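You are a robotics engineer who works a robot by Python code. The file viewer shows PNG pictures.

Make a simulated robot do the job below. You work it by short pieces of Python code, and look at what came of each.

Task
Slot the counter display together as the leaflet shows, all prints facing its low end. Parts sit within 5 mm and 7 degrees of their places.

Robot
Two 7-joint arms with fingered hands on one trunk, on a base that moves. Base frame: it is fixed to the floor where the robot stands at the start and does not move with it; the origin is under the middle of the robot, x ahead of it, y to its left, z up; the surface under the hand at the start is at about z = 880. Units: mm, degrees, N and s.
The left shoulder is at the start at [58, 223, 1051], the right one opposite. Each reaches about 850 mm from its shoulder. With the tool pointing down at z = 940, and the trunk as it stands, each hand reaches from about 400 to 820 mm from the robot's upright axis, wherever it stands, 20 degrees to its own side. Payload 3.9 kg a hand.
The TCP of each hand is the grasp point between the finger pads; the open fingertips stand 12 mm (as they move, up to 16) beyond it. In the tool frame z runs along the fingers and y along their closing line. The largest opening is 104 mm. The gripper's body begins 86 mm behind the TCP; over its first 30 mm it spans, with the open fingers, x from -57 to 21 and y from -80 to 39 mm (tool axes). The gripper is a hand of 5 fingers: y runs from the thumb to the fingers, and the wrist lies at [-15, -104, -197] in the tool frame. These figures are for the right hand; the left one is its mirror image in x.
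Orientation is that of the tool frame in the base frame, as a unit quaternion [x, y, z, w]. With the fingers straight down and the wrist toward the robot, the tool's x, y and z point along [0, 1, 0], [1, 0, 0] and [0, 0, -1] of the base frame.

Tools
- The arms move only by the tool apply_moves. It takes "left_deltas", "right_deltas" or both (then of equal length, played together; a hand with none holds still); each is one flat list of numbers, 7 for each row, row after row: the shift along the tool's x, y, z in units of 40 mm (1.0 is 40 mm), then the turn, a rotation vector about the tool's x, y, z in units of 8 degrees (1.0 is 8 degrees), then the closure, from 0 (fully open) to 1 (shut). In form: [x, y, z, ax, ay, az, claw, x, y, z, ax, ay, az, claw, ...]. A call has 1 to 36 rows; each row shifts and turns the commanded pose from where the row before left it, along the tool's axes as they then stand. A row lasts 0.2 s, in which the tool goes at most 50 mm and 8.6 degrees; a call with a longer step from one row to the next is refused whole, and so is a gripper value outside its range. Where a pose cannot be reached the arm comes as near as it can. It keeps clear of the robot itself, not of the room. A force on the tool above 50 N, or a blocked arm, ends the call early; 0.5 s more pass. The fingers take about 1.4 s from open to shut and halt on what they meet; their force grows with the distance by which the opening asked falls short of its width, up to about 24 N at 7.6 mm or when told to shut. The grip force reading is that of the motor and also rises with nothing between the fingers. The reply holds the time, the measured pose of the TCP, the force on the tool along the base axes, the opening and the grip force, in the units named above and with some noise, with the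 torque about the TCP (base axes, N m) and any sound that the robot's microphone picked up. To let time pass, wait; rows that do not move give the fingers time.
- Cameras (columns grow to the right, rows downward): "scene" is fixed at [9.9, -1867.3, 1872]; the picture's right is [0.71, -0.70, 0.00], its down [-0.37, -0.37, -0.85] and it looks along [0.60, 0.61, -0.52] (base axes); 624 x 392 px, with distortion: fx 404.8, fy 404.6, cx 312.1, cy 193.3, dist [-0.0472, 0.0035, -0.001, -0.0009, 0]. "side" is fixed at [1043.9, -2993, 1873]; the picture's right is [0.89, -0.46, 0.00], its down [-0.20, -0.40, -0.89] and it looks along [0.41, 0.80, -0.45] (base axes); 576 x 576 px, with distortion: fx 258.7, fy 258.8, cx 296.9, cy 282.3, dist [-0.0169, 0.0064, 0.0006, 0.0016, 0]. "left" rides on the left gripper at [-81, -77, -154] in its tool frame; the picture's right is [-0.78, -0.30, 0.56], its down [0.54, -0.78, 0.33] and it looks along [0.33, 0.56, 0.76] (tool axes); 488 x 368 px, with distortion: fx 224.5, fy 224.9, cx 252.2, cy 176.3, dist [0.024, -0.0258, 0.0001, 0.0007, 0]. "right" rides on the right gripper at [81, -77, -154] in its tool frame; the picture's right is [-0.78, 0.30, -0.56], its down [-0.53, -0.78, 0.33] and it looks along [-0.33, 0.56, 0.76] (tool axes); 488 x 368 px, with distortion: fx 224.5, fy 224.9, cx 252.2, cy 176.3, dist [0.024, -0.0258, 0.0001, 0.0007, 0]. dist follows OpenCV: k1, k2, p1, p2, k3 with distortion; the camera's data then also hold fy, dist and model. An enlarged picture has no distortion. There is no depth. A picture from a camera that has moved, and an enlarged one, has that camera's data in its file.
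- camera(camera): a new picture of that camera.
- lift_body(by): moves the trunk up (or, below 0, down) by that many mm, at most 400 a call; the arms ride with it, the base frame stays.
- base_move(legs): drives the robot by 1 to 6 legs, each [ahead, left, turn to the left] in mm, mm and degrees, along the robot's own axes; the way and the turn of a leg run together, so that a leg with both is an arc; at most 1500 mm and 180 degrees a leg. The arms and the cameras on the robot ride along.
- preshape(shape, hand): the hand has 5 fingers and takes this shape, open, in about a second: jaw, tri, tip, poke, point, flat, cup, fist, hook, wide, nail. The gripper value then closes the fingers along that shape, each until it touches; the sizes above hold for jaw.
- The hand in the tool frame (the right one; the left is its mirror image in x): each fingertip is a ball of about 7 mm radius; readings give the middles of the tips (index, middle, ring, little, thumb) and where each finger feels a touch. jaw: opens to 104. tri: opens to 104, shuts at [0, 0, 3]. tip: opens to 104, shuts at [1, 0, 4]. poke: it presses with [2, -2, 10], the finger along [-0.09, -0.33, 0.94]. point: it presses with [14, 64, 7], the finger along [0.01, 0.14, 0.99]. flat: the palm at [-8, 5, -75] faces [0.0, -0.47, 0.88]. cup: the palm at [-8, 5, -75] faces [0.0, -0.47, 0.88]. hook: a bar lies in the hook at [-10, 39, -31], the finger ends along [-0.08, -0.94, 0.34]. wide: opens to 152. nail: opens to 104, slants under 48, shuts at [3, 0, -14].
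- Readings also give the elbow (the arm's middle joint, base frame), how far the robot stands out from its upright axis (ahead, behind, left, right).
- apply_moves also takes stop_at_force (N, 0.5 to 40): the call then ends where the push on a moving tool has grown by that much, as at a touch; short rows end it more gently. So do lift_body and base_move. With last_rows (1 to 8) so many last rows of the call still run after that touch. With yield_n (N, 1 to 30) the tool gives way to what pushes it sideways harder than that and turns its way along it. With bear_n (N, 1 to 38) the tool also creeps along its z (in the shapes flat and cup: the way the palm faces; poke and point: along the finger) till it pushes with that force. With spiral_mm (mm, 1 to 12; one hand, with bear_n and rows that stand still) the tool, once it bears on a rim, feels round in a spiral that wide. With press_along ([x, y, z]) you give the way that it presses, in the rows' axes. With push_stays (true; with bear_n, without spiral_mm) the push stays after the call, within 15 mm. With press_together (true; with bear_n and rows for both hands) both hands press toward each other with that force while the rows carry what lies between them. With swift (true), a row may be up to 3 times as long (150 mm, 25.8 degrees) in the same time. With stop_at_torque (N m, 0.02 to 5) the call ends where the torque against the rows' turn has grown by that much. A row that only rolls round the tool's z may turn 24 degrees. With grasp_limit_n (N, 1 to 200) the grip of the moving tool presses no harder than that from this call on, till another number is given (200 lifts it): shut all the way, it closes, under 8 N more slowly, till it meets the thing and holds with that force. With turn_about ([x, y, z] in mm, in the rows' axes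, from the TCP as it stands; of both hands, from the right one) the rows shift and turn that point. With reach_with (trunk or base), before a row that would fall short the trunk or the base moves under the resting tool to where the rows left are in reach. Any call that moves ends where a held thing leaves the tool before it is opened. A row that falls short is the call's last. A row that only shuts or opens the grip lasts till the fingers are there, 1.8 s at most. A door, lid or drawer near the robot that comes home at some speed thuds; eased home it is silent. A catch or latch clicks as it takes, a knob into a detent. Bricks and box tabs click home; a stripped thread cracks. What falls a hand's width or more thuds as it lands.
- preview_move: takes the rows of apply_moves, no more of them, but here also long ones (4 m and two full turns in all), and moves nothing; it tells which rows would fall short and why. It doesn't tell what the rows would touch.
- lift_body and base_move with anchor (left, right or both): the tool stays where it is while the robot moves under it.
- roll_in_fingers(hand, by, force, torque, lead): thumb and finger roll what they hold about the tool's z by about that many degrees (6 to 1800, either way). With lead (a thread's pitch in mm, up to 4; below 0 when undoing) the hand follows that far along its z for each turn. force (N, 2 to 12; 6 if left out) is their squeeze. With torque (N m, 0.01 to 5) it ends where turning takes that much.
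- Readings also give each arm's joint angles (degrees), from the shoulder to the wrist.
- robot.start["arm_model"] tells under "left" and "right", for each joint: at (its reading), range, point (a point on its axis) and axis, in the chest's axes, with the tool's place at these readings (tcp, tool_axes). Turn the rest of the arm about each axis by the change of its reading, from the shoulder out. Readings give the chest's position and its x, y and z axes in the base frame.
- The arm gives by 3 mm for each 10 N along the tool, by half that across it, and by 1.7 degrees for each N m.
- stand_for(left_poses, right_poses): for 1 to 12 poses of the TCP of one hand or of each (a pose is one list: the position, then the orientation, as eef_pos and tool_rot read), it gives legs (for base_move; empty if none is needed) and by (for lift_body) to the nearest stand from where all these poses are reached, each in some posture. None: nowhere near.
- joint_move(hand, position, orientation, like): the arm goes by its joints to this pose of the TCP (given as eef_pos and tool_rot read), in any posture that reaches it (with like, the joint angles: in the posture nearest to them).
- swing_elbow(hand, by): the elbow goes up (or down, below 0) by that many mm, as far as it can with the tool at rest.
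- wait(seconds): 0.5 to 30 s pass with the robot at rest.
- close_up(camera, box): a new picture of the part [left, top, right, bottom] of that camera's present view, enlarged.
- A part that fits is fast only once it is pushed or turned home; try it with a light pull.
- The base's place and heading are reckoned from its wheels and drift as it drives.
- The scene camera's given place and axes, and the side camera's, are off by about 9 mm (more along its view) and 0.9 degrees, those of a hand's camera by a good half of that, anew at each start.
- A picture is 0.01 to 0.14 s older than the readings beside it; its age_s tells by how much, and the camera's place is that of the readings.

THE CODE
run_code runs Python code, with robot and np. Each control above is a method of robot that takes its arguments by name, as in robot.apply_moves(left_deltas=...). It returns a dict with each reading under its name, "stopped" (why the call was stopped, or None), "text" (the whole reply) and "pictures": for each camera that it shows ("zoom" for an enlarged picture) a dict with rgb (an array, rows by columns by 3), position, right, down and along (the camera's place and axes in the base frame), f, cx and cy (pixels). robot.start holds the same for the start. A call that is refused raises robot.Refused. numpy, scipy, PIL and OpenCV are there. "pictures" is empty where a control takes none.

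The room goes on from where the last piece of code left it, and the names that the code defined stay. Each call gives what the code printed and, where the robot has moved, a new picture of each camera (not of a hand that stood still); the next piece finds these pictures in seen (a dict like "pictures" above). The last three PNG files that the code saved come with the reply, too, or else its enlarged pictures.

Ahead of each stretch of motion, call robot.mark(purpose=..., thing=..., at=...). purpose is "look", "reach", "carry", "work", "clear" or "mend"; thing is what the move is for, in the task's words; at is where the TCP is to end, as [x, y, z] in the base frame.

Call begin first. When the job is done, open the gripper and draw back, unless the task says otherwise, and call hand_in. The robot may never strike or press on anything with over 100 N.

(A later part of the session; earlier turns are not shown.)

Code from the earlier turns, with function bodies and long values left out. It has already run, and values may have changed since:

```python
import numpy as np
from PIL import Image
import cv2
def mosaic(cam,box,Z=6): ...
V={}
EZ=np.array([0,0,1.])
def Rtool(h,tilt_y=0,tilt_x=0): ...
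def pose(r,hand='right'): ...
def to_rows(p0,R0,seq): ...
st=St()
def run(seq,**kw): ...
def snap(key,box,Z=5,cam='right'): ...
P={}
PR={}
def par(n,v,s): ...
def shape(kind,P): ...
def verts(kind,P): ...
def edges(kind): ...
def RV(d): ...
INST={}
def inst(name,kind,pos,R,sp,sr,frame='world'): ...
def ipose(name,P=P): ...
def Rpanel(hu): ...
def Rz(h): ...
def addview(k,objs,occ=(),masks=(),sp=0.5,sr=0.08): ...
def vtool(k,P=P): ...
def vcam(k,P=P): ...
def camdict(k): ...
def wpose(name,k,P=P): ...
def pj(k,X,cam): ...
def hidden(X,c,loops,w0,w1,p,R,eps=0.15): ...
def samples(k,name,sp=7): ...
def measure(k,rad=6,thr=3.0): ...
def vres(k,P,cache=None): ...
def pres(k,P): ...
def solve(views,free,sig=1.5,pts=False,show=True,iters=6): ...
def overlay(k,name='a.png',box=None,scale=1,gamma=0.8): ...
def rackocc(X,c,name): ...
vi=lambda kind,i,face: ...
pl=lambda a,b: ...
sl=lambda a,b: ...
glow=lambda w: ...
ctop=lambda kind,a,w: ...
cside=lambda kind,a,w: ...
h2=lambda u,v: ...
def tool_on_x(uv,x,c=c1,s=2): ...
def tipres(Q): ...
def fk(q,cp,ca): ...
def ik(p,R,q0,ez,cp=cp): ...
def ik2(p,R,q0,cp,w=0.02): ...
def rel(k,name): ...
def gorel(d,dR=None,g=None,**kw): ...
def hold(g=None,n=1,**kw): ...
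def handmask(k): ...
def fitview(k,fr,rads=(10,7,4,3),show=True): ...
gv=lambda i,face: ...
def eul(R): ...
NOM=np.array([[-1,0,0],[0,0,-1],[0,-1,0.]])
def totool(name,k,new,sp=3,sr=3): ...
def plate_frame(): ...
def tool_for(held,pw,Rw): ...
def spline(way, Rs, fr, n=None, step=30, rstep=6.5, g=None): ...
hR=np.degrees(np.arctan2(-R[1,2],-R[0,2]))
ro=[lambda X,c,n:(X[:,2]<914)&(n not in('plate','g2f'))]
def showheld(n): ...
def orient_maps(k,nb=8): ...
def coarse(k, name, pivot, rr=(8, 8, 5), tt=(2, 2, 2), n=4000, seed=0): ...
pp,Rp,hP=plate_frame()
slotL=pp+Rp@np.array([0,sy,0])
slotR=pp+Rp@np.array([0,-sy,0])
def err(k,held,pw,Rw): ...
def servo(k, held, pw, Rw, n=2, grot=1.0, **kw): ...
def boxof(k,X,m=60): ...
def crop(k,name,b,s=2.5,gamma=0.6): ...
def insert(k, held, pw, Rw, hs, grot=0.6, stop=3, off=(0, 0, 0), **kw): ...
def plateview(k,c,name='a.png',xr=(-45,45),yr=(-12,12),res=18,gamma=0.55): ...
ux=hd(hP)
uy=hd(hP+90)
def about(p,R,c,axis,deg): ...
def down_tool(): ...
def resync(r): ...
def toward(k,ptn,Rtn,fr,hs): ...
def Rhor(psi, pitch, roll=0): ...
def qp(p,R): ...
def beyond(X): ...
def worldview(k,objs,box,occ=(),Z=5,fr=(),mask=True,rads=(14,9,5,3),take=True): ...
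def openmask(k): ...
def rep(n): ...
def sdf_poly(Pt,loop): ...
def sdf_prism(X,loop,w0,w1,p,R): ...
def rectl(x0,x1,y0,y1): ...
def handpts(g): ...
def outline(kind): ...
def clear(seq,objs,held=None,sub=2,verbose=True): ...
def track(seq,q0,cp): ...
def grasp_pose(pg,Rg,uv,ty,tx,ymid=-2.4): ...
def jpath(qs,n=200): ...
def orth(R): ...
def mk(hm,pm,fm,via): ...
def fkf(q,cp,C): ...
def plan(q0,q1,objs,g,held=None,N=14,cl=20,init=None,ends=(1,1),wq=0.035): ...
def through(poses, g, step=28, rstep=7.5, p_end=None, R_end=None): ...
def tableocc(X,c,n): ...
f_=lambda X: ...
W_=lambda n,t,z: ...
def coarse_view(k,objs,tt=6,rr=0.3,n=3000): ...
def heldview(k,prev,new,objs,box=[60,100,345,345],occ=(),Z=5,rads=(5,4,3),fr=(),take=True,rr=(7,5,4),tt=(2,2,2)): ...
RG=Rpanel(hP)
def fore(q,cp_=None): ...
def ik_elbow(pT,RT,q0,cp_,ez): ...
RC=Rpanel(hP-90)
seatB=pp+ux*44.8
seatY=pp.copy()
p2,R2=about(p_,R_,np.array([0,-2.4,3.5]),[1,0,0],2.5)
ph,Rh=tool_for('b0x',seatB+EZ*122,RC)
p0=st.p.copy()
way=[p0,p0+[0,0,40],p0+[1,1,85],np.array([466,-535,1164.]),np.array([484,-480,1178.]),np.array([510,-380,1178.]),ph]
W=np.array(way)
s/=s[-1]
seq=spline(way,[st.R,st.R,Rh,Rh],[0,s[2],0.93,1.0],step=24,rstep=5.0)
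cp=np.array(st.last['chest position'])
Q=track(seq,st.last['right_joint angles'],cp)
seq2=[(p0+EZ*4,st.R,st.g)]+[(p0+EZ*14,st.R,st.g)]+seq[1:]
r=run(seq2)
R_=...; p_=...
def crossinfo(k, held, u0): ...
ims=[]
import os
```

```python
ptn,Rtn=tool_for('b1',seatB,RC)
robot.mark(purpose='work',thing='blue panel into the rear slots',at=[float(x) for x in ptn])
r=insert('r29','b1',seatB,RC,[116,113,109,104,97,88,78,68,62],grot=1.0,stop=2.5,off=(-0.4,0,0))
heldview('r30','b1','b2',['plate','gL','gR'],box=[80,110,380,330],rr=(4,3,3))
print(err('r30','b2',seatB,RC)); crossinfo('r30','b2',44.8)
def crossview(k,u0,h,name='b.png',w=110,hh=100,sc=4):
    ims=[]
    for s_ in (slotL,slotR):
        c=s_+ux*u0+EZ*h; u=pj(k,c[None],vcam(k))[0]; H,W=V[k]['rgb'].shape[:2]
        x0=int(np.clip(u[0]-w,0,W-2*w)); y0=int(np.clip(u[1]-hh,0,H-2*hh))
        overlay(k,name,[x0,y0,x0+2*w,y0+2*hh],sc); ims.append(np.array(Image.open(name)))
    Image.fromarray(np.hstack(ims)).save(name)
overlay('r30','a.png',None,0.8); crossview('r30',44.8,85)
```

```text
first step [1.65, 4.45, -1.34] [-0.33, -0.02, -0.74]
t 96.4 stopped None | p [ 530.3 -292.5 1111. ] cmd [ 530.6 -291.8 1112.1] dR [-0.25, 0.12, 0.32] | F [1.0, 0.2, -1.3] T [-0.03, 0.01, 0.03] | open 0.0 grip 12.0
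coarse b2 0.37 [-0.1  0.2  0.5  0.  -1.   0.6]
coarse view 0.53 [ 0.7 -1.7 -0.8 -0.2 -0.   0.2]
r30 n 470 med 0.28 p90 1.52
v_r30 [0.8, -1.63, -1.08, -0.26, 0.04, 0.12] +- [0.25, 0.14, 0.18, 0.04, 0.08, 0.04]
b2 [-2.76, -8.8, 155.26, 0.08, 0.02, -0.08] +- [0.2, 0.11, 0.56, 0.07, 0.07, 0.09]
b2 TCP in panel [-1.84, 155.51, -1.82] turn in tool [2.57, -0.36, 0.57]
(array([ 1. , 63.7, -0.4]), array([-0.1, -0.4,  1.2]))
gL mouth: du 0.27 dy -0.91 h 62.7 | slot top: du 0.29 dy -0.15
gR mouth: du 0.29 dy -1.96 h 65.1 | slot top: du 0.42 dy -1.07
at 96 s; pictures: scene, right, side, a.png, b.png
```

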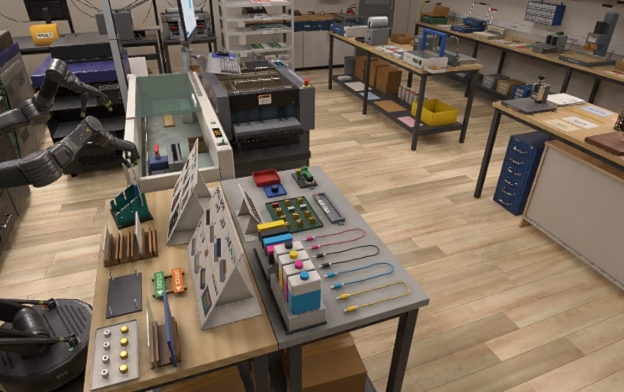

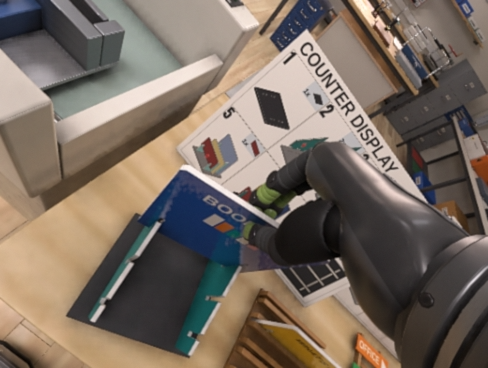

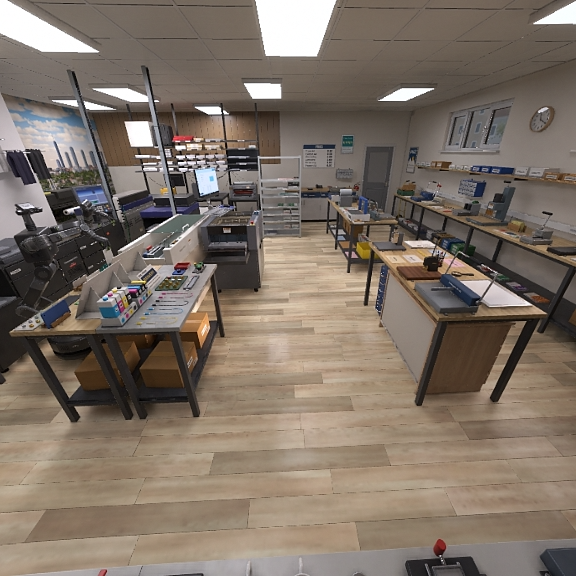

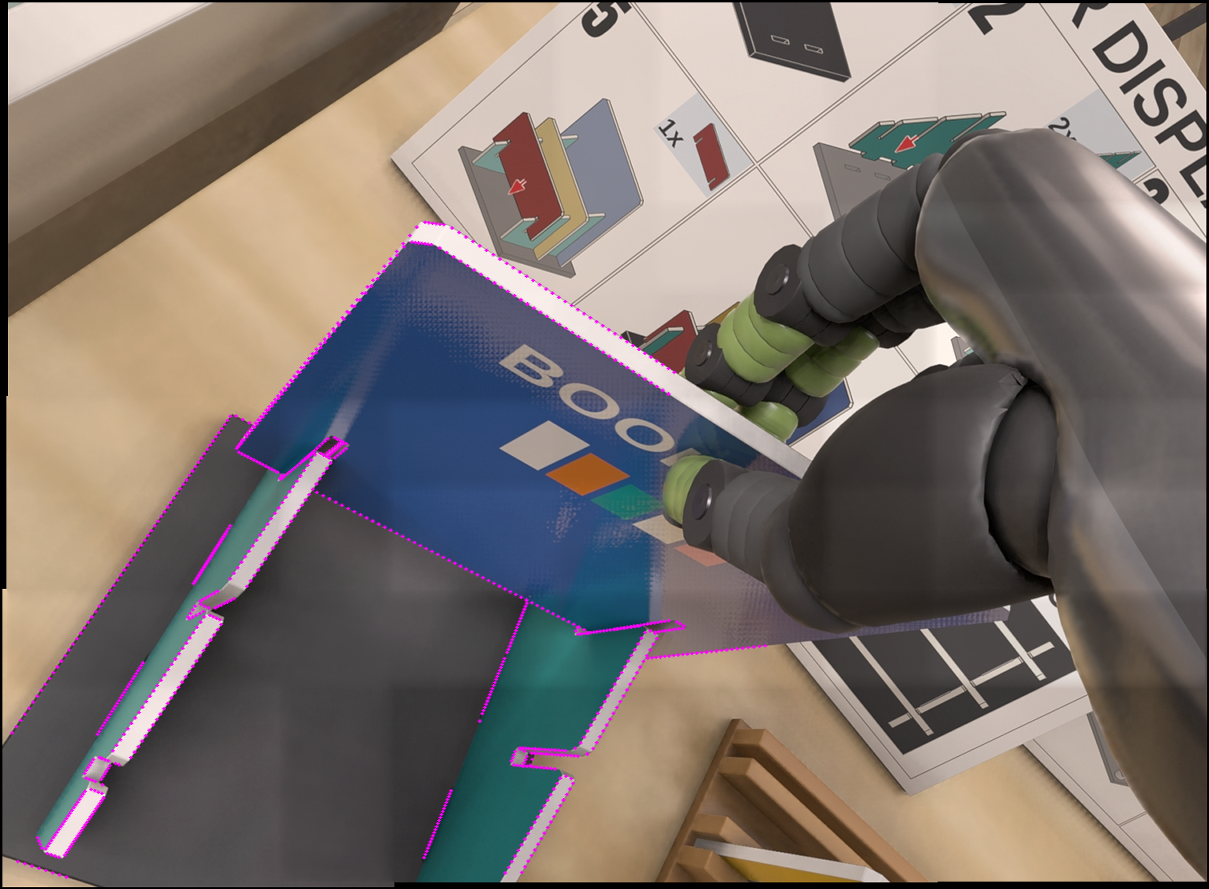

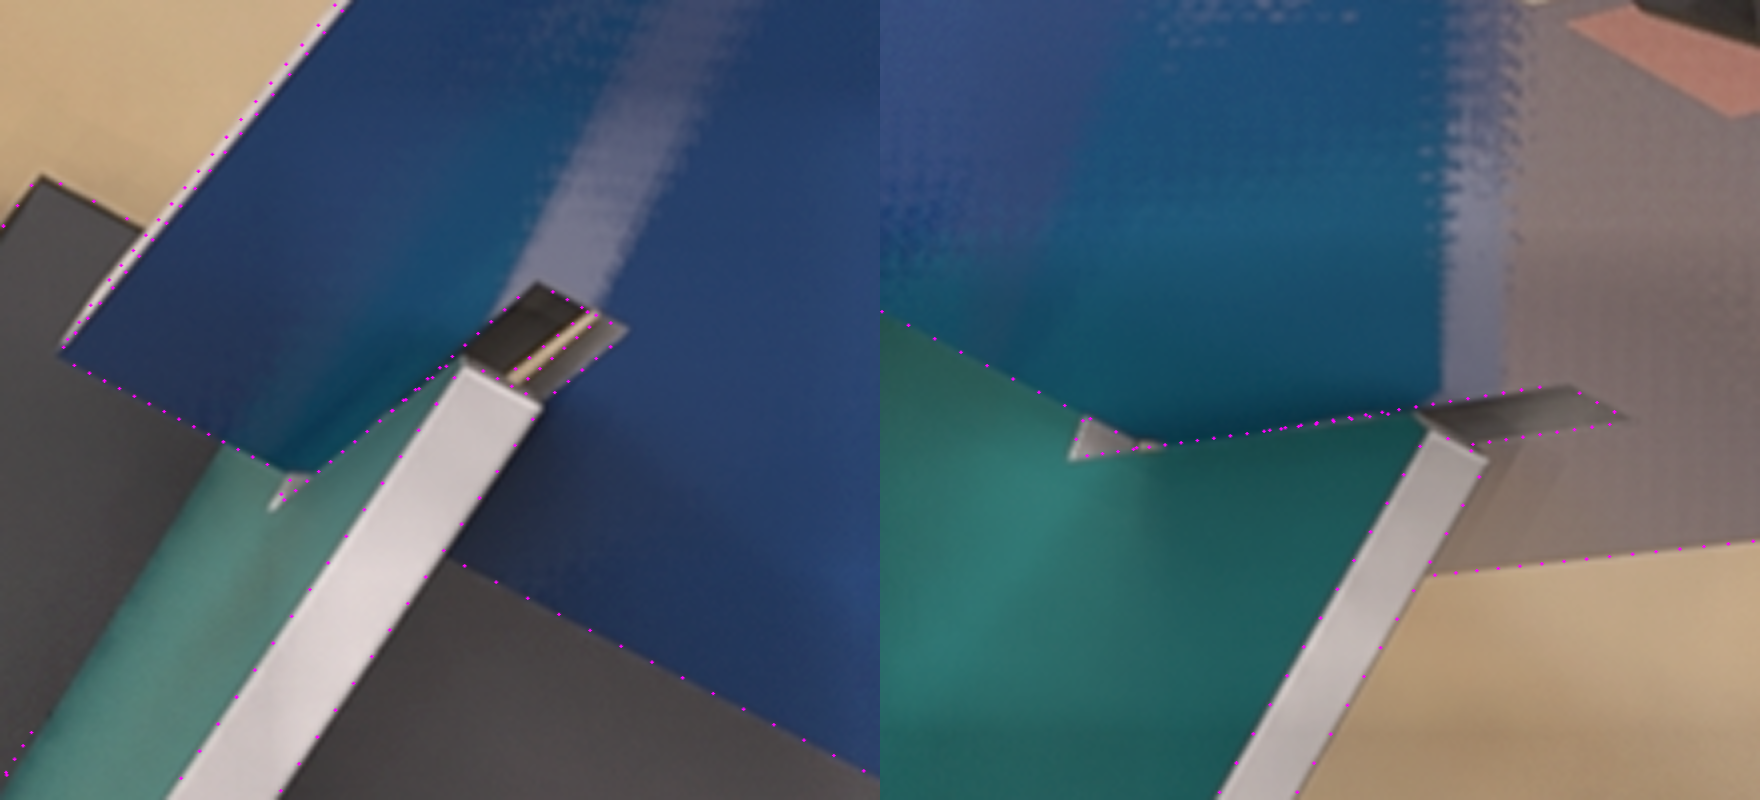

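```python
r=insert('r30','b2',seatB,RC,[61,58,55,52,47,40,30,20,11,5,1.5,-1,-3,-4.5],grot=0.9,stop=4,off=(-0.3,0,0))
heldview('r31','b2','b3',['plate','gL','gR'],box=[80,110,380,330],rr=(4,3,3))
print(err('r31','b3',seatB,RC)); crossinfo('r31','b3',44.8)
overlay('r31','a.png',None,0.8)
m=mosaic('scene',[90,160,185,250],6); Image.fromarray(cv2.resize(m['rgb'],None,fx=1.5,fy=1.5,interpolation=cv2.INTER_CUBIC)).save('b.png')
```

```text
first step [-0.93, -1.5, -2.6] [1.07, -0.28, 0.33]
t 100.5 stopped stopped in row 14 (right hand): the force on the tool changed by as much as was asked; the commanded pose now lies on the row's line, as far along as the tool got | p [ 529.7 -294.9 1044.4] cmd [ 529.7 -293.3 1044. ] dR [-0.2, 0.13, 0.01] | F [-0.5, 0.9, 0.9] T [0.03, -0.01, -0.03] | open 0.0 grip 11.8
clock: 100.5
left_eef_pos: [538.7, -4.9, 1266.6]
left_tool_rot: [0.707, 0.708, -0.001, 0.002]
left_wrist_force: [-0.7, 0.1, -0.1]
left_torque: [0.01, -0.02, -0.02]
left_opening: 103.3
left_grasp_force: 0.1
left_shape: jaw
left_fingertips: [[-5.3, 57.9, 2.8], [11.1, 58.6, 4.3], [28.2, 59.9, -0.3], [42.6, 57.5, -18.9], [-0.2, -59.1, 2.0]]
left_joint angles: [97.3, 1.7, -46.8, 73.0, 44.2, -113.5, 49.0]
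left_elbow: [341.0, 217.2, 1259.0]
right_eef_pos: [529.7, -294.9, 1044.4]
right_tool_rot: [0.769, 0.639, 0.018, 0.015]
right_wrist_force: [-0.5, 0.9, 0.9]
right_torque: [0.03, -0.01, -0.03]
right_opening: 0.0
right_grasp_force: 11.8
right_shape: tri
right_fingertips: [[7.4, 6.9, 3.2], [-8.8, 5.8, 3.2], [-24.8, -3.9, -65.5], [-37.1, -6.4, -71.0], [-0.9, -9.1, 3.3]]
right_touch: [[8.2, 2.3, 4.4], [-8.0, 1.5, 3.6], -, -, [-1.5, -4.0, 3.3]]
right_joint angles: [111.3, 58.7, -110.6, 107.8, 62.6, -64.5, 67.8]
right_elbow: [193.7, -495.7, 1265.3]
right joints allow a turn about the tool's z of: [140.0, -190.0]
trunk travel left (down, up): [-324.0, 67.0]
robot x, y, heading: [-1.8, 0.8, -0.1]
stands out: [614.0, 352.0, 291.0, 570.0]
chest position: [-22.9, -2.4, 1209.0]
chest axes: [[0.9998, 0.0, -0.0197], [0.0, 1.0, 0.0017], [0.0197, -0.0017, 0.9998]]
stopped in row 14 (right hand): the force on the tool changed by as much as was asked; the commanded pose now lies on the row's line, as far along as the tool got
coarse b3 0.8 [ 0.3 -1.7 -2.6  0.2 -0.1 -0.3]
coarse view 0.63 [-0.4 -2.  -1.  -0.2  0.1 -0. ]
r31 n 379 med 0.31 p90 2.3
v_r31 [-0.11, -1.92, -0.89, -0.23, 0.27, -0.06] +- [0.19, 0.09, 0.14, 0.04, 0.11, 0.04]
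b3 [-3.47, -10.82, 153.71, -0.18, 0.02, 0.19] +- [1.08, 3.19, 1.8, 0.97, 0.22, 0.33]
b3 TCP in panel [-1.68, 154.1, -2.86] turn in tool [2.96, -0.68, 0.29]
(array([ 0.8, -0.8,  1.6]), array([-0.5, -0.3,  0.4]))
gL mouth: du -1.76 dy -0.23 h -1.0 | slot top: du -1.32 dy -0.23
gR mouth: du -1.66 dy -1.43 h -0.3 | slot top: du -1.11 dy -1.30
at 101 s; pictures: scene, right, side, a.png, b.png
```

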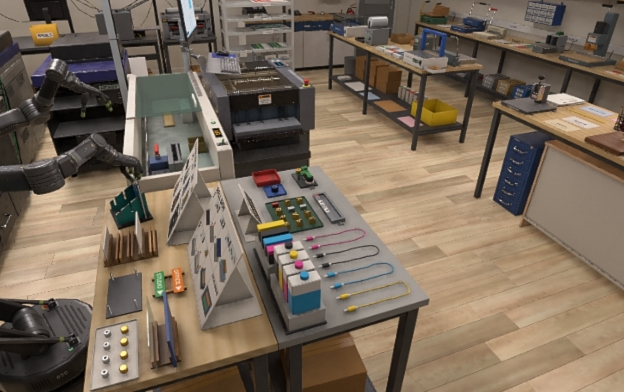

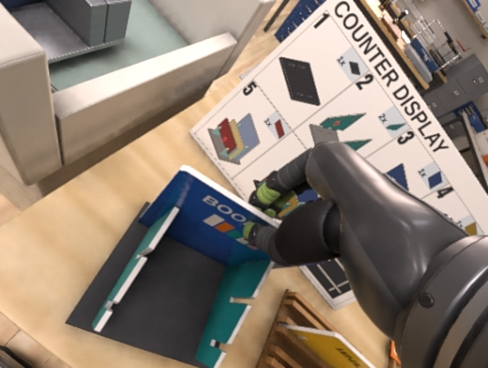

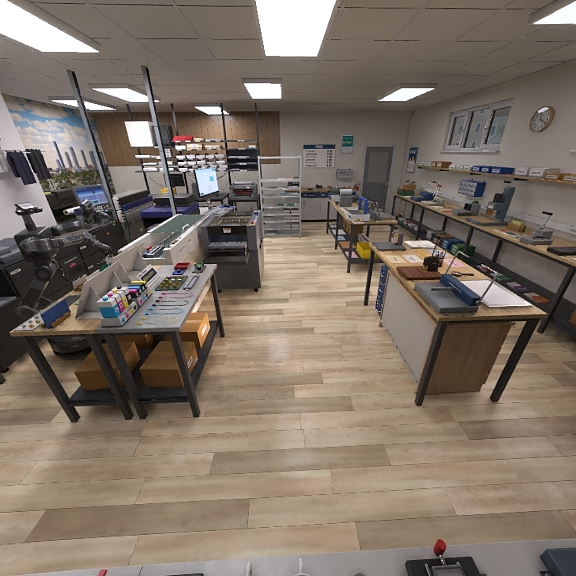

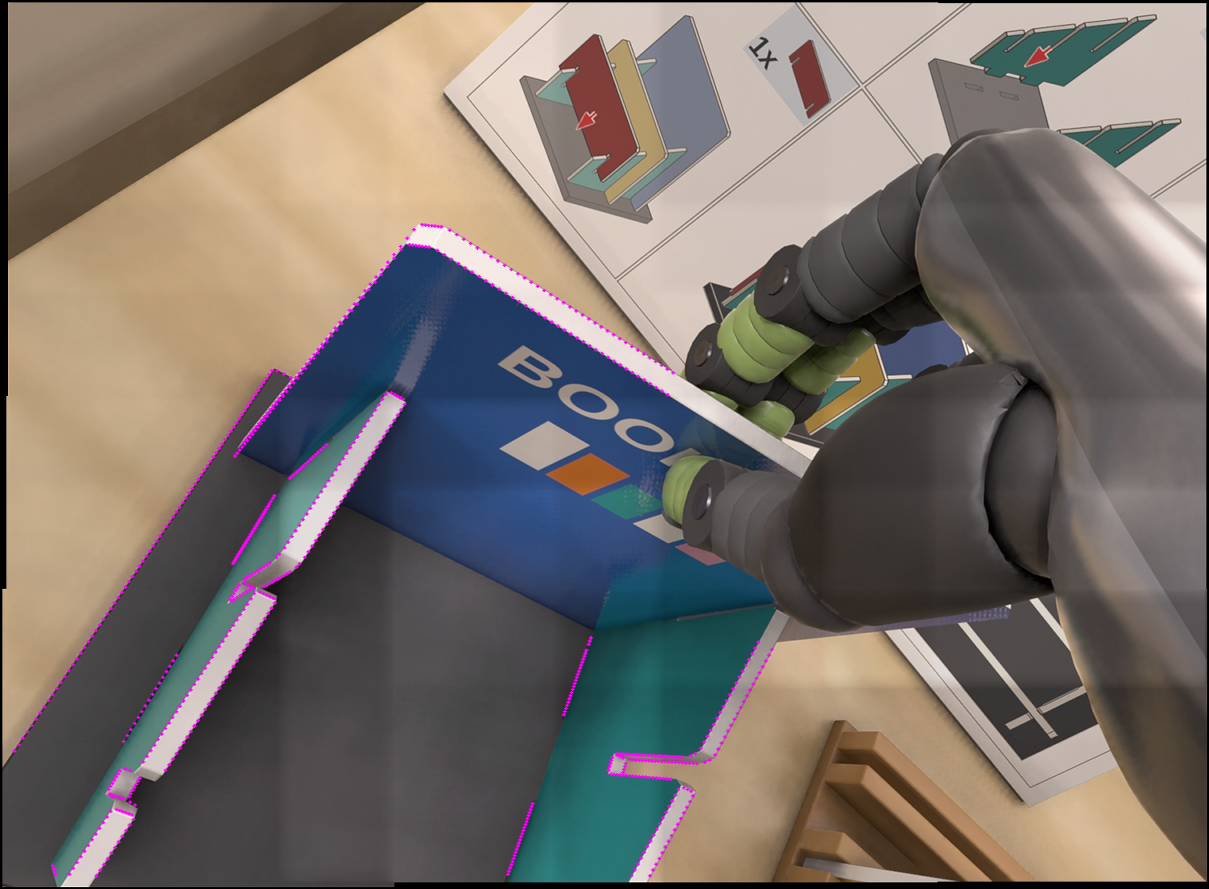

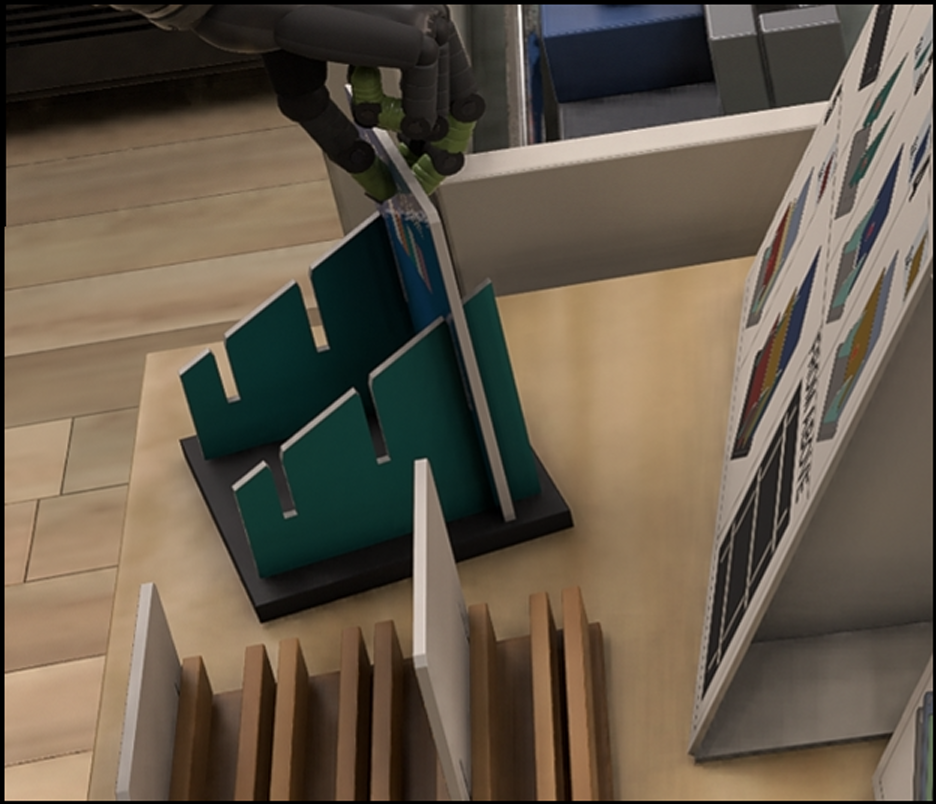

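```python
inst('blu','blue',seatB+RC@np.array([0.3,0,0]),RC,0.5,0.5)
py,Ry=ipose('yelr')
pgY,RgY=grasp_pose(py,Ry,(0,108.1-14),0,-3.5); hovY=pgY+EZ*36
print(pgY,eul(Rtool(hR).T@RgY))
def wayY():
    way=[st.p,st.p+[0,0,22],st.p+[-4,-8,44],np.array([492,-372,1094.]),np.array([440,-480,1058.]),hovY]
    W=np.array(way); s=np.r_[0,np.cumsum(np.linalg.norm(np.diff(W,axis=0),axis=1))]; s/=s[-1]
    return spline(way,[st.R,st.R,RgY],[0,s[2],1.0],step=30,rstep=6.0,g=([0,1],[0.8,0.78]))
g0=st.g; st.g=0.8; seq=wayY(); _=clear(seq,['gL','gR','blu','yelr','redr'])
print(robot.preview_move(right_deltas=to_rows(st.p,st.R,seq))['text']); st.g=g0
```

```text
[ 421.5 -530.5  986.6] [-3.6 -0.   0. ]
0 [ 529.7 -294.9 1058.4] 0.8 {'hand': (5.1, 'blu')}
1 [ 527.5 -299.3 1084.1] 0.8 {'hand': (7.0, 'blu')}
2 [ 515.3 -324.1 1092. ] 0.8 {'hand': (19.3, 'blu')}
3 [ 502.1 -351.3 1093.6] 0.79 {'hand': (21.2, 'blu')}
4 [ 488.9 -378.4 1093.8] 0.79 {'hand': (21.8, 'blu')}
5 [ 475.6 -405.  1089.3] 0.79 {'hand': (25.4, 'blu')}
6 [ 462.7 -430.7 1080.6] 0.79 {'hand': (43.3, 'blu')}
7 [ 450.5 -456.  1069.5] 0.79 {'hand': (64.0, 'yelr')}
8 [ 439.5 -481.2 1057.4] 0.78 {'hand': (52.1, 'yelr')}
9 [ 430.1 -505.5 1042.5] 0.78 {'hand': (37.5, 'yelr')}
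10 [ 424.1 -522.6 1029.1] 0.78 {'hand': (24.6, 'yelr')}
11 [ 421.5 -530.5 1022.6] 0.78 {'hand': (18.4, 'yelr')}
every row is in reach
right fingertips at the last pose, as now bent (base frame): [[431.0, -525.0, 1020.0], [424.0, -540.0, 1020.0], [404.0, -549.0, 1089.0], [397.0, -559.0, 1094.0], [413.0, -527.0, 1020.0]]
at 101 s; pictures: scene, side
```

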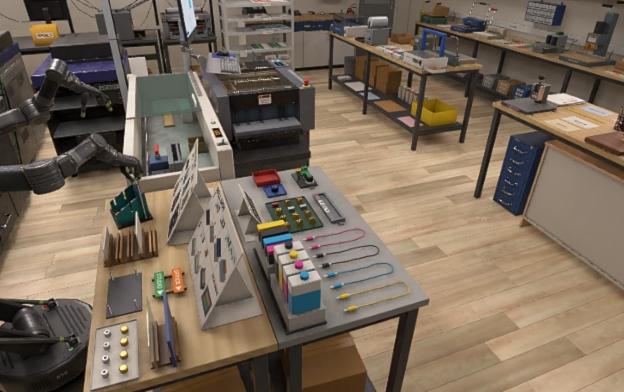

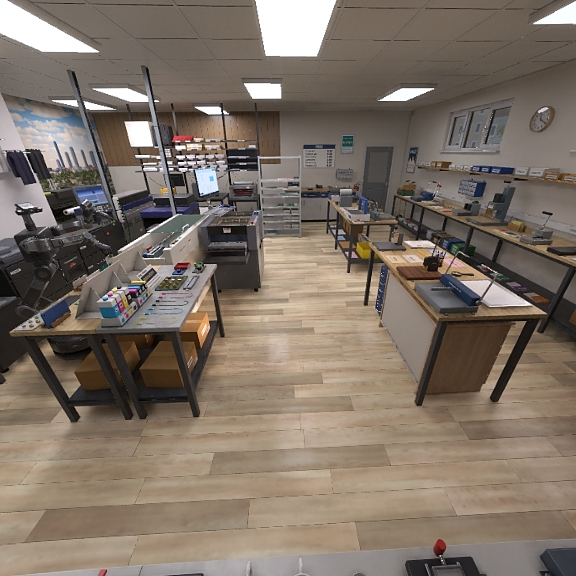

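```python
robot.mark(purpose='clear',thing='blue panel',at=[float(x) for x in st.p+EZ*45])
r=hold(0.8)
robot.mark(purpose='reach',thing='yellow panel',at=[float(x) for x in pgY])
seq=wayY(); p0=st.p.copy()
seq=[(p0+EZ*10,st.R,0.8),(p0+EZ*30,st.R,0.8),(p0+[-2,-4,46],st.R,0.8),(np.array([518,-319,1095.]),seq[2][1],0.8)]+seq[3:]
r=run(seq)
snap('r32',[60,100,380,350],5)
addview('r32',['yelr'],ro,[openmask('r32')],sp=1.5,sr=0.15)
fitview('r32',['v_r32'],(14,9,5,3))
print('tool by vision',vtool('r32')[0], 'measured',pose(st.last)[0],'cmd',st.p)
print(rel('r32','yelr')[0], eul(NOM@rel('r32','yelr')[1]))
overlay('r32','a.png',None,0.7)
```

```text
t 102.2 stopped None | p [ 529.2 -294.6 1044. ] cmd [ 529.7 -294.9 1044.4] dR [0.0, 0.0, 0.0] | F [-0.5, 1.1, -0.5] T [-0.02, 0.03, 0.02] | open 18.9 grip 0.0
t 105.3 stopped None | p [ 420.2 -531.2 1022.9] cmd [ 421.5 -530.5 1022.6] dR [0.01, -0.18, 0.2] | F [0.5, 0.0, -0.3] T [0.01, 0.02, 0.02] | open 19.9 grip 0.0
r32 n 84 med 0.07 p90 0.2
v_r32 [0.3, -0.73, 0.3, -0.02, -0.03, -0.03] +- [0.42, 0.31, 0.91, 0.12, 0.12, 0.07]
tool by vision [ 419.6 -530.5 1023.5] measured [ 420.2 -531.2 1022.9] cmd [ 421.5 -530.5 1022.6]
[  0.8 134.7  -0.6] [-3.5 -0.1 -0.1]
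at 105 s; pictures: scene, right, side, a.png
```

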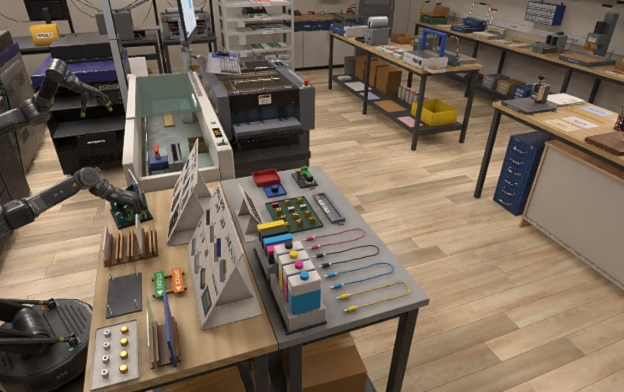

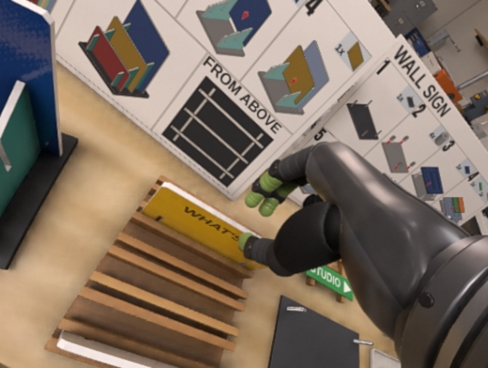

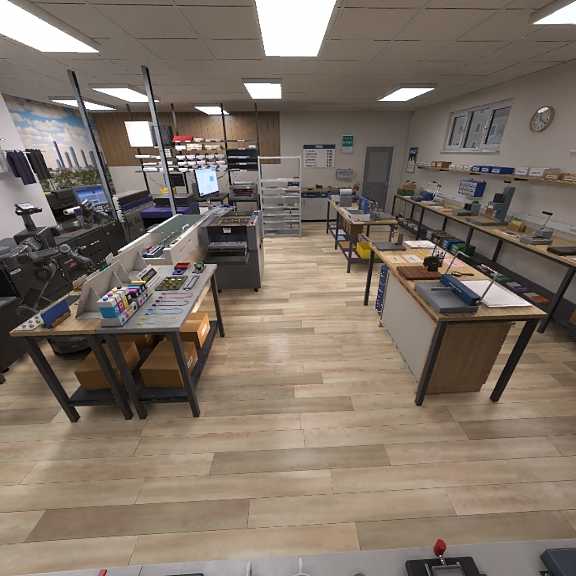

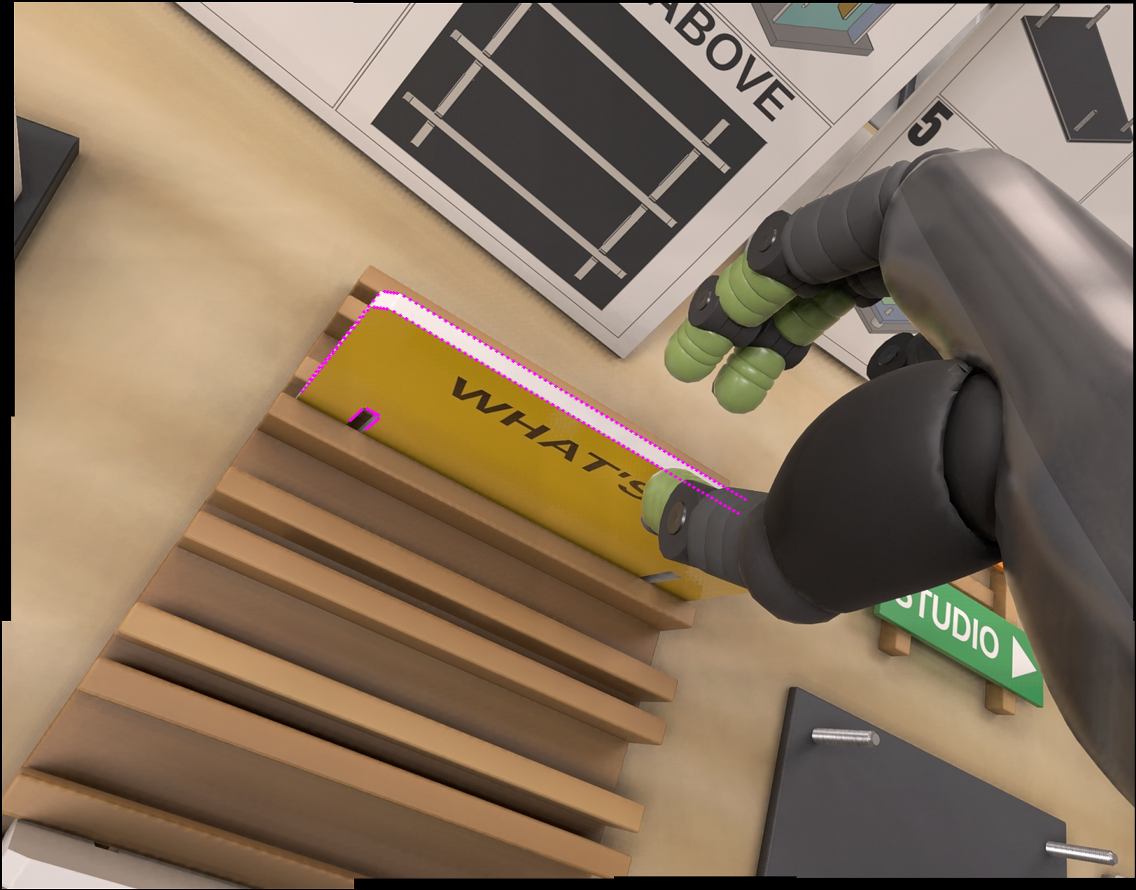

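```python
pt,Rt=vtool('r32'); d=(pgY-pt)*np.array([.75,.75,1]); print(d)
seq=[(st.p+d*np.array([f1,f1,f2]),st.R,st.g) for f1,f2 in((.5,.22),(1,.6),(1,.88),(1,1))]
r=run(seq)
r=hold(1.0,grasp_limit_n=12)
print(r['right_fingertips'],r.get('right_touch'))
snap('r33',[100,130,340,320],5)
p_,R_=ipose('yelr'); inst('yel2','yellow',p_,R_,[1.5,1.5,0.5],[1,1,1])
addview('r33',['yel2'],ro,[handmask('r33')],sp=1.0,sr=0.15)
fitview('r33',['v_r33','yel2'],(12,8,5,3))
totool('yel2','r33','y0'); showheld('y0')
overlay('r33','a.png',None,0.9)
ph,Rh=tool_for('y0',seatY+EZ*97,RC); print(ph,eul(Rtool(hP).T@Rh))
p0=st.p.copy()
def carry(p0,ph,Rh,mid,f_rot):
    way=[p0,p0+[0,0,34]]+mid+[ph]
    W=np.array(way); s=np.r_[0,np.cumsum(np.linalg.norm(np.diff(W,axis=0),axis=1))]; s/=s[-1]
    seq=spline(way,[st.R,st.R,Rh,Rh],[0,s[1]*1.1,f_rot,1.0],step=24,rstep=5.0)
    return [(p0+EZ*4,st.R,st.g),(p0+EZ*14,st.R,st.g)]+seq[1:]
seq=carry(p0,ph,Rh,[p0+[5,6,72],ph-uy*175+EZ*4-ux*10,ph-uy*100+EZ*10-ux*3],0.6)
_=clear(seq,['gL','gR','blu','redr'],held='y0')
print(robot.preview_move(right_deltas=to_rows(st.p,st.R,seq))['text'])
```

```text
[  1.4   0.  -37. ]
t 106.4 stopped None | p [ 424.5 -532.5  987.1] cmd [ 422.9 -530.4  985.6] dR [0.01, -0.18, 0.2] | F [0.0, 0.1, 0.4] T [0.02, 0.01, -0.01] | open 19.9 grip 0.1
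t 107.9 stopped None | p [ 424.5 -532.3  987.1] cmd [ 422.9 -530.4  985.6] dR [0.01, -0.18, 0.2] | F [0.4, 0.1, 0.2] T [0.0, 0.03, -0.01] | open 1.0 grip 12.2
[[8.8, 5.3, 4.0], [-10.5, 5.5, 2.3], [-24.9, -7.7, -60.2], [-36.7, -6.7, -65.9], [0.0, -8.8, 2.7]] [[9.1, 1.4, 4.3], [-9.3, 1.9, 2.7], None, None, [-0.8, -3.8, 2.7]]
r33 n 67 med 0.05 p90 0.2
v_r33 [0.22, 0.36, 0.06, 0.02, -0.02, -0.01] +- [0.84, 0.84, 0.81, 0.15, 0.15, 0.15]
yel2 [419.07, -530.41, 888.8, -0.44, 0.25, 0.41] +- [0.87, 0.87, 0.48, 0.26, 0.2, 0.21]
y0 TCP in panel [-0.67, 98.15, -2.23] turn in tool [4.02, -0.45, -0.23]
[ 484.8 -288.3 1086.8] [-4.   0.5  0.2]
0 [ 422.9 -530.4  989.6] 1.0 {'hand': (65.9, 'rack'), 'held': (-16.9, 'rack')}
1 [ 422.9 -530.4  999.6] 1.0 {'hand': (72.9, 'rack'), 'held': (-17.2, 'rack')}
2 [ 422.9 -530.4 1016.4] 1.0 {'hand': (86.3, 'rack'), 'held': (-4.4, 'rack')}
3 [ 424.4 -528.9 1038.7] 1.0 {'hand': (105.8, 'rack'), 'held': (15.2, 'rack')}
4 [ 428.2 -523.8 1059.1] 1.0 {'hand': (124.1, 'leaflet'), 'held': (36.6, 'rack')}
5 [ 432.3 -508.7 1073.1] 1.0 {'hand': (133.7, 'leaflet'), 'held': (54.0, 'rack')}
6 [ 436.1 -489.1 1082.5] 1.0 {'hand': (118.9, 'blu'), 'held': (61.1, 'blu')}
7 [ 440.3 -468.3 1088.9] 1.0 {'hand': (100.6, 'blu'), 'held': (43.5, 'gR')}
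8 [ 445.5 -447.5 1092.3] 1.0 {'hand': (82.5, 'blu'), 'held': (26.0, 'gR')}
9 [ 451.6 -426.8 1094.7] 1.0 {'hand': (65.5, 'blu'), 'held': (17.8, 'gR')}
10 [ 458.1 -405.2 1096.3] 1.0 {'hand': (50.7, 'blu'), 'held': (18.4, 'gR')}
11 [ 464.2 -382.4 1096.8] 1.0 {'hand': (39.9, 'blu'), 'held': (18.4, 'gR')}
12 [ 469.8 -359.4 1096. ] 1.0 {'hand': (37.4, 'blu'), 'held': (17.2, 'gR')}
13 [ 475.1 -336.4 1094.2] 1.0 {'hand': (35.4, 'blu'), 'held': (15.2, 'gR')}
14 [ 480.  -313.5 1091.3] 1.0 {'hand': (32.9, 'blu'), 'held': (12.3, 'gR')}
15 [ 483.3 -296.3 1088.3] 1.0 {'hand': (30.8, 'blu'), 'held': (9.7, 'gR')}
16 [ 484.8 -288.3 1086.8] 1.0 {'hand': (29.6, 'blu'), 'held': (8.4, 'gR')}
every row is in reach
right fingertips at the last pose, as now bent (base frame): [[492.0, -280.0, 1085.0], [489.0, -298.0, 1085.0], [469.0, -310.0, 1147.0], [466.0, -321.0, 1153.0], [476.0, -286.0, 1084.0]]
at 108 s; pictures: scene, right, side, a.png
```

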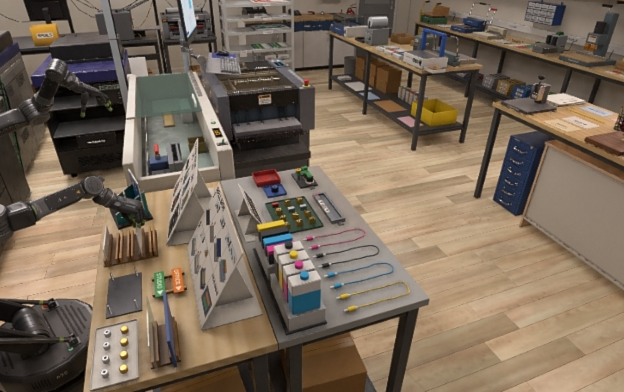

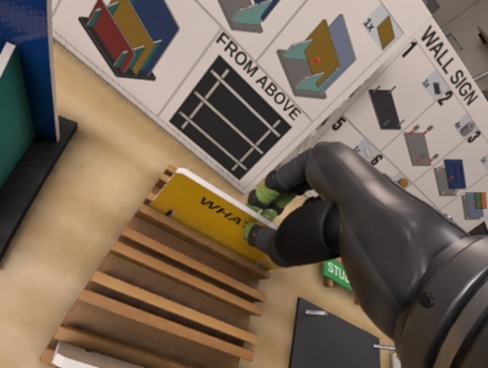

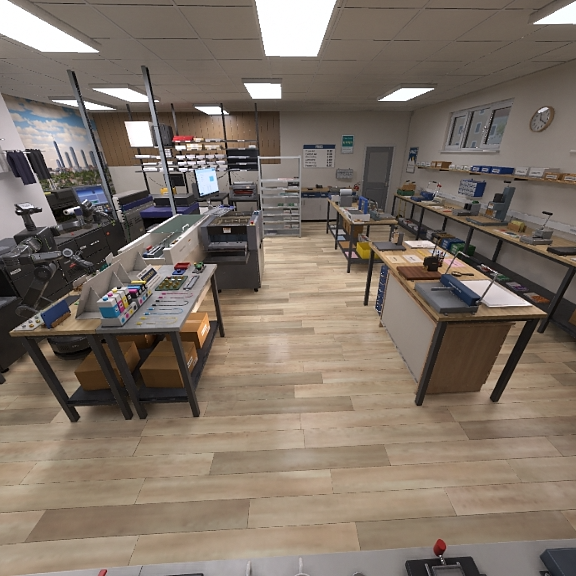

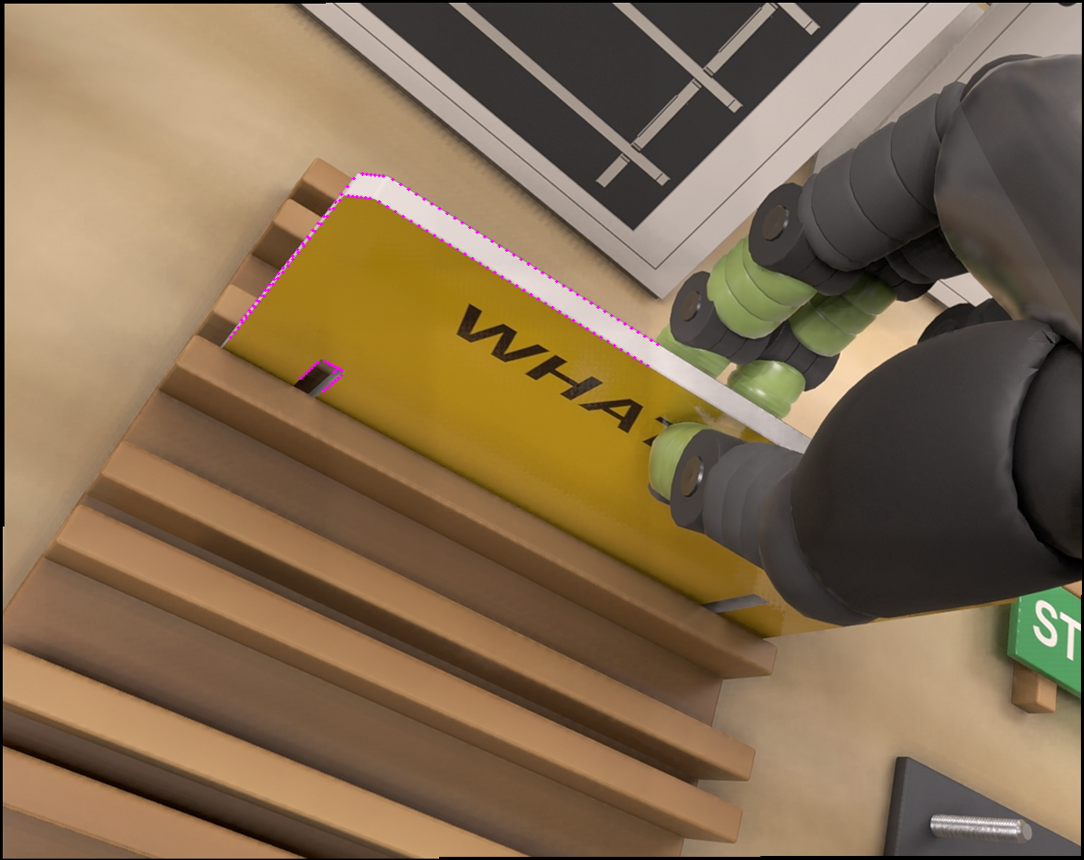

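```python
robot.mark(purpose='carry',thing='yellow panel',at=[float(x) for x in ph-EZ*97])
ph2=ph+uy*2
seq=carry(p0,ph2,Rh,[p0+[5,6,72],ph-uy*175+EZ*4-ux*10,ph-uy*100+EZ*10-ux*3],0.6)
r=run(seq)
print(r['right_touch'],r['right_elbow'])
heldview('r34','y0','y1',['plate','gL','gR','blu'],box=[70,110,370,335],rr=(5,4,4))
print(err('r34','y1',seatY,RC)); crossinfo('r34','y1',0)
overlay('r34','a.png',None,0.85); crossview('r34',0,88)
```

```text
t 111.8 stopped None | p [ 485.5 -283.  1086. ] cmd [ 485.2 -286.3 1086.8] dR [0.07, -0.18, -0.04] | F [0.4, 0.3, -0.8] T [-0.01, 0.0, -0.02] | open 0.6 grip 11.5
[[8.9, 0.9, 3.6], [-8.6, 1.0, 4.8], None, None, [-0.3, -4.0, 2.4]] [164.9, -506.6, 1277.5]
coarse y1 0.15 [ 0.1 -0.  -0.3  0.5  1.  -1.1]
coarse view 0.6 [ 1.7 -1.9 -0.  -0.1  0.2 -0.2]
r34 n 570 med 0.29 p90 1.56
v_r34 [1.54, -1.67, 0.24, -0.22, 0.04, -0.04] +- [0.18, 0.13, 0.16, 0.04, 0.06, 0.03]
y1 [0.04, -9.78, 97.63, -0.05, -0.02, 0.1] +- [0.12, 0.12, 0.44, 0.08, 0.06, 0.08]
y1 TCP in panel [-0.5, 98.09, -2.07] turn in tool [4.52, 0.4, -1.38]
(array([-5.2, 95.9,  0.8]), array([-0.5,  1. , -0.6]))
gL mouth: du -2.45 dy 4.94 h 96.9 | slot top: du -2.16 dy 4.18
gR mouth: du 0.54 dy 4.37 h 95.4 | slot top: du 0.90 dy 3.71
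at 112 s; pictures: scene, right, side, a.png, b.png
```

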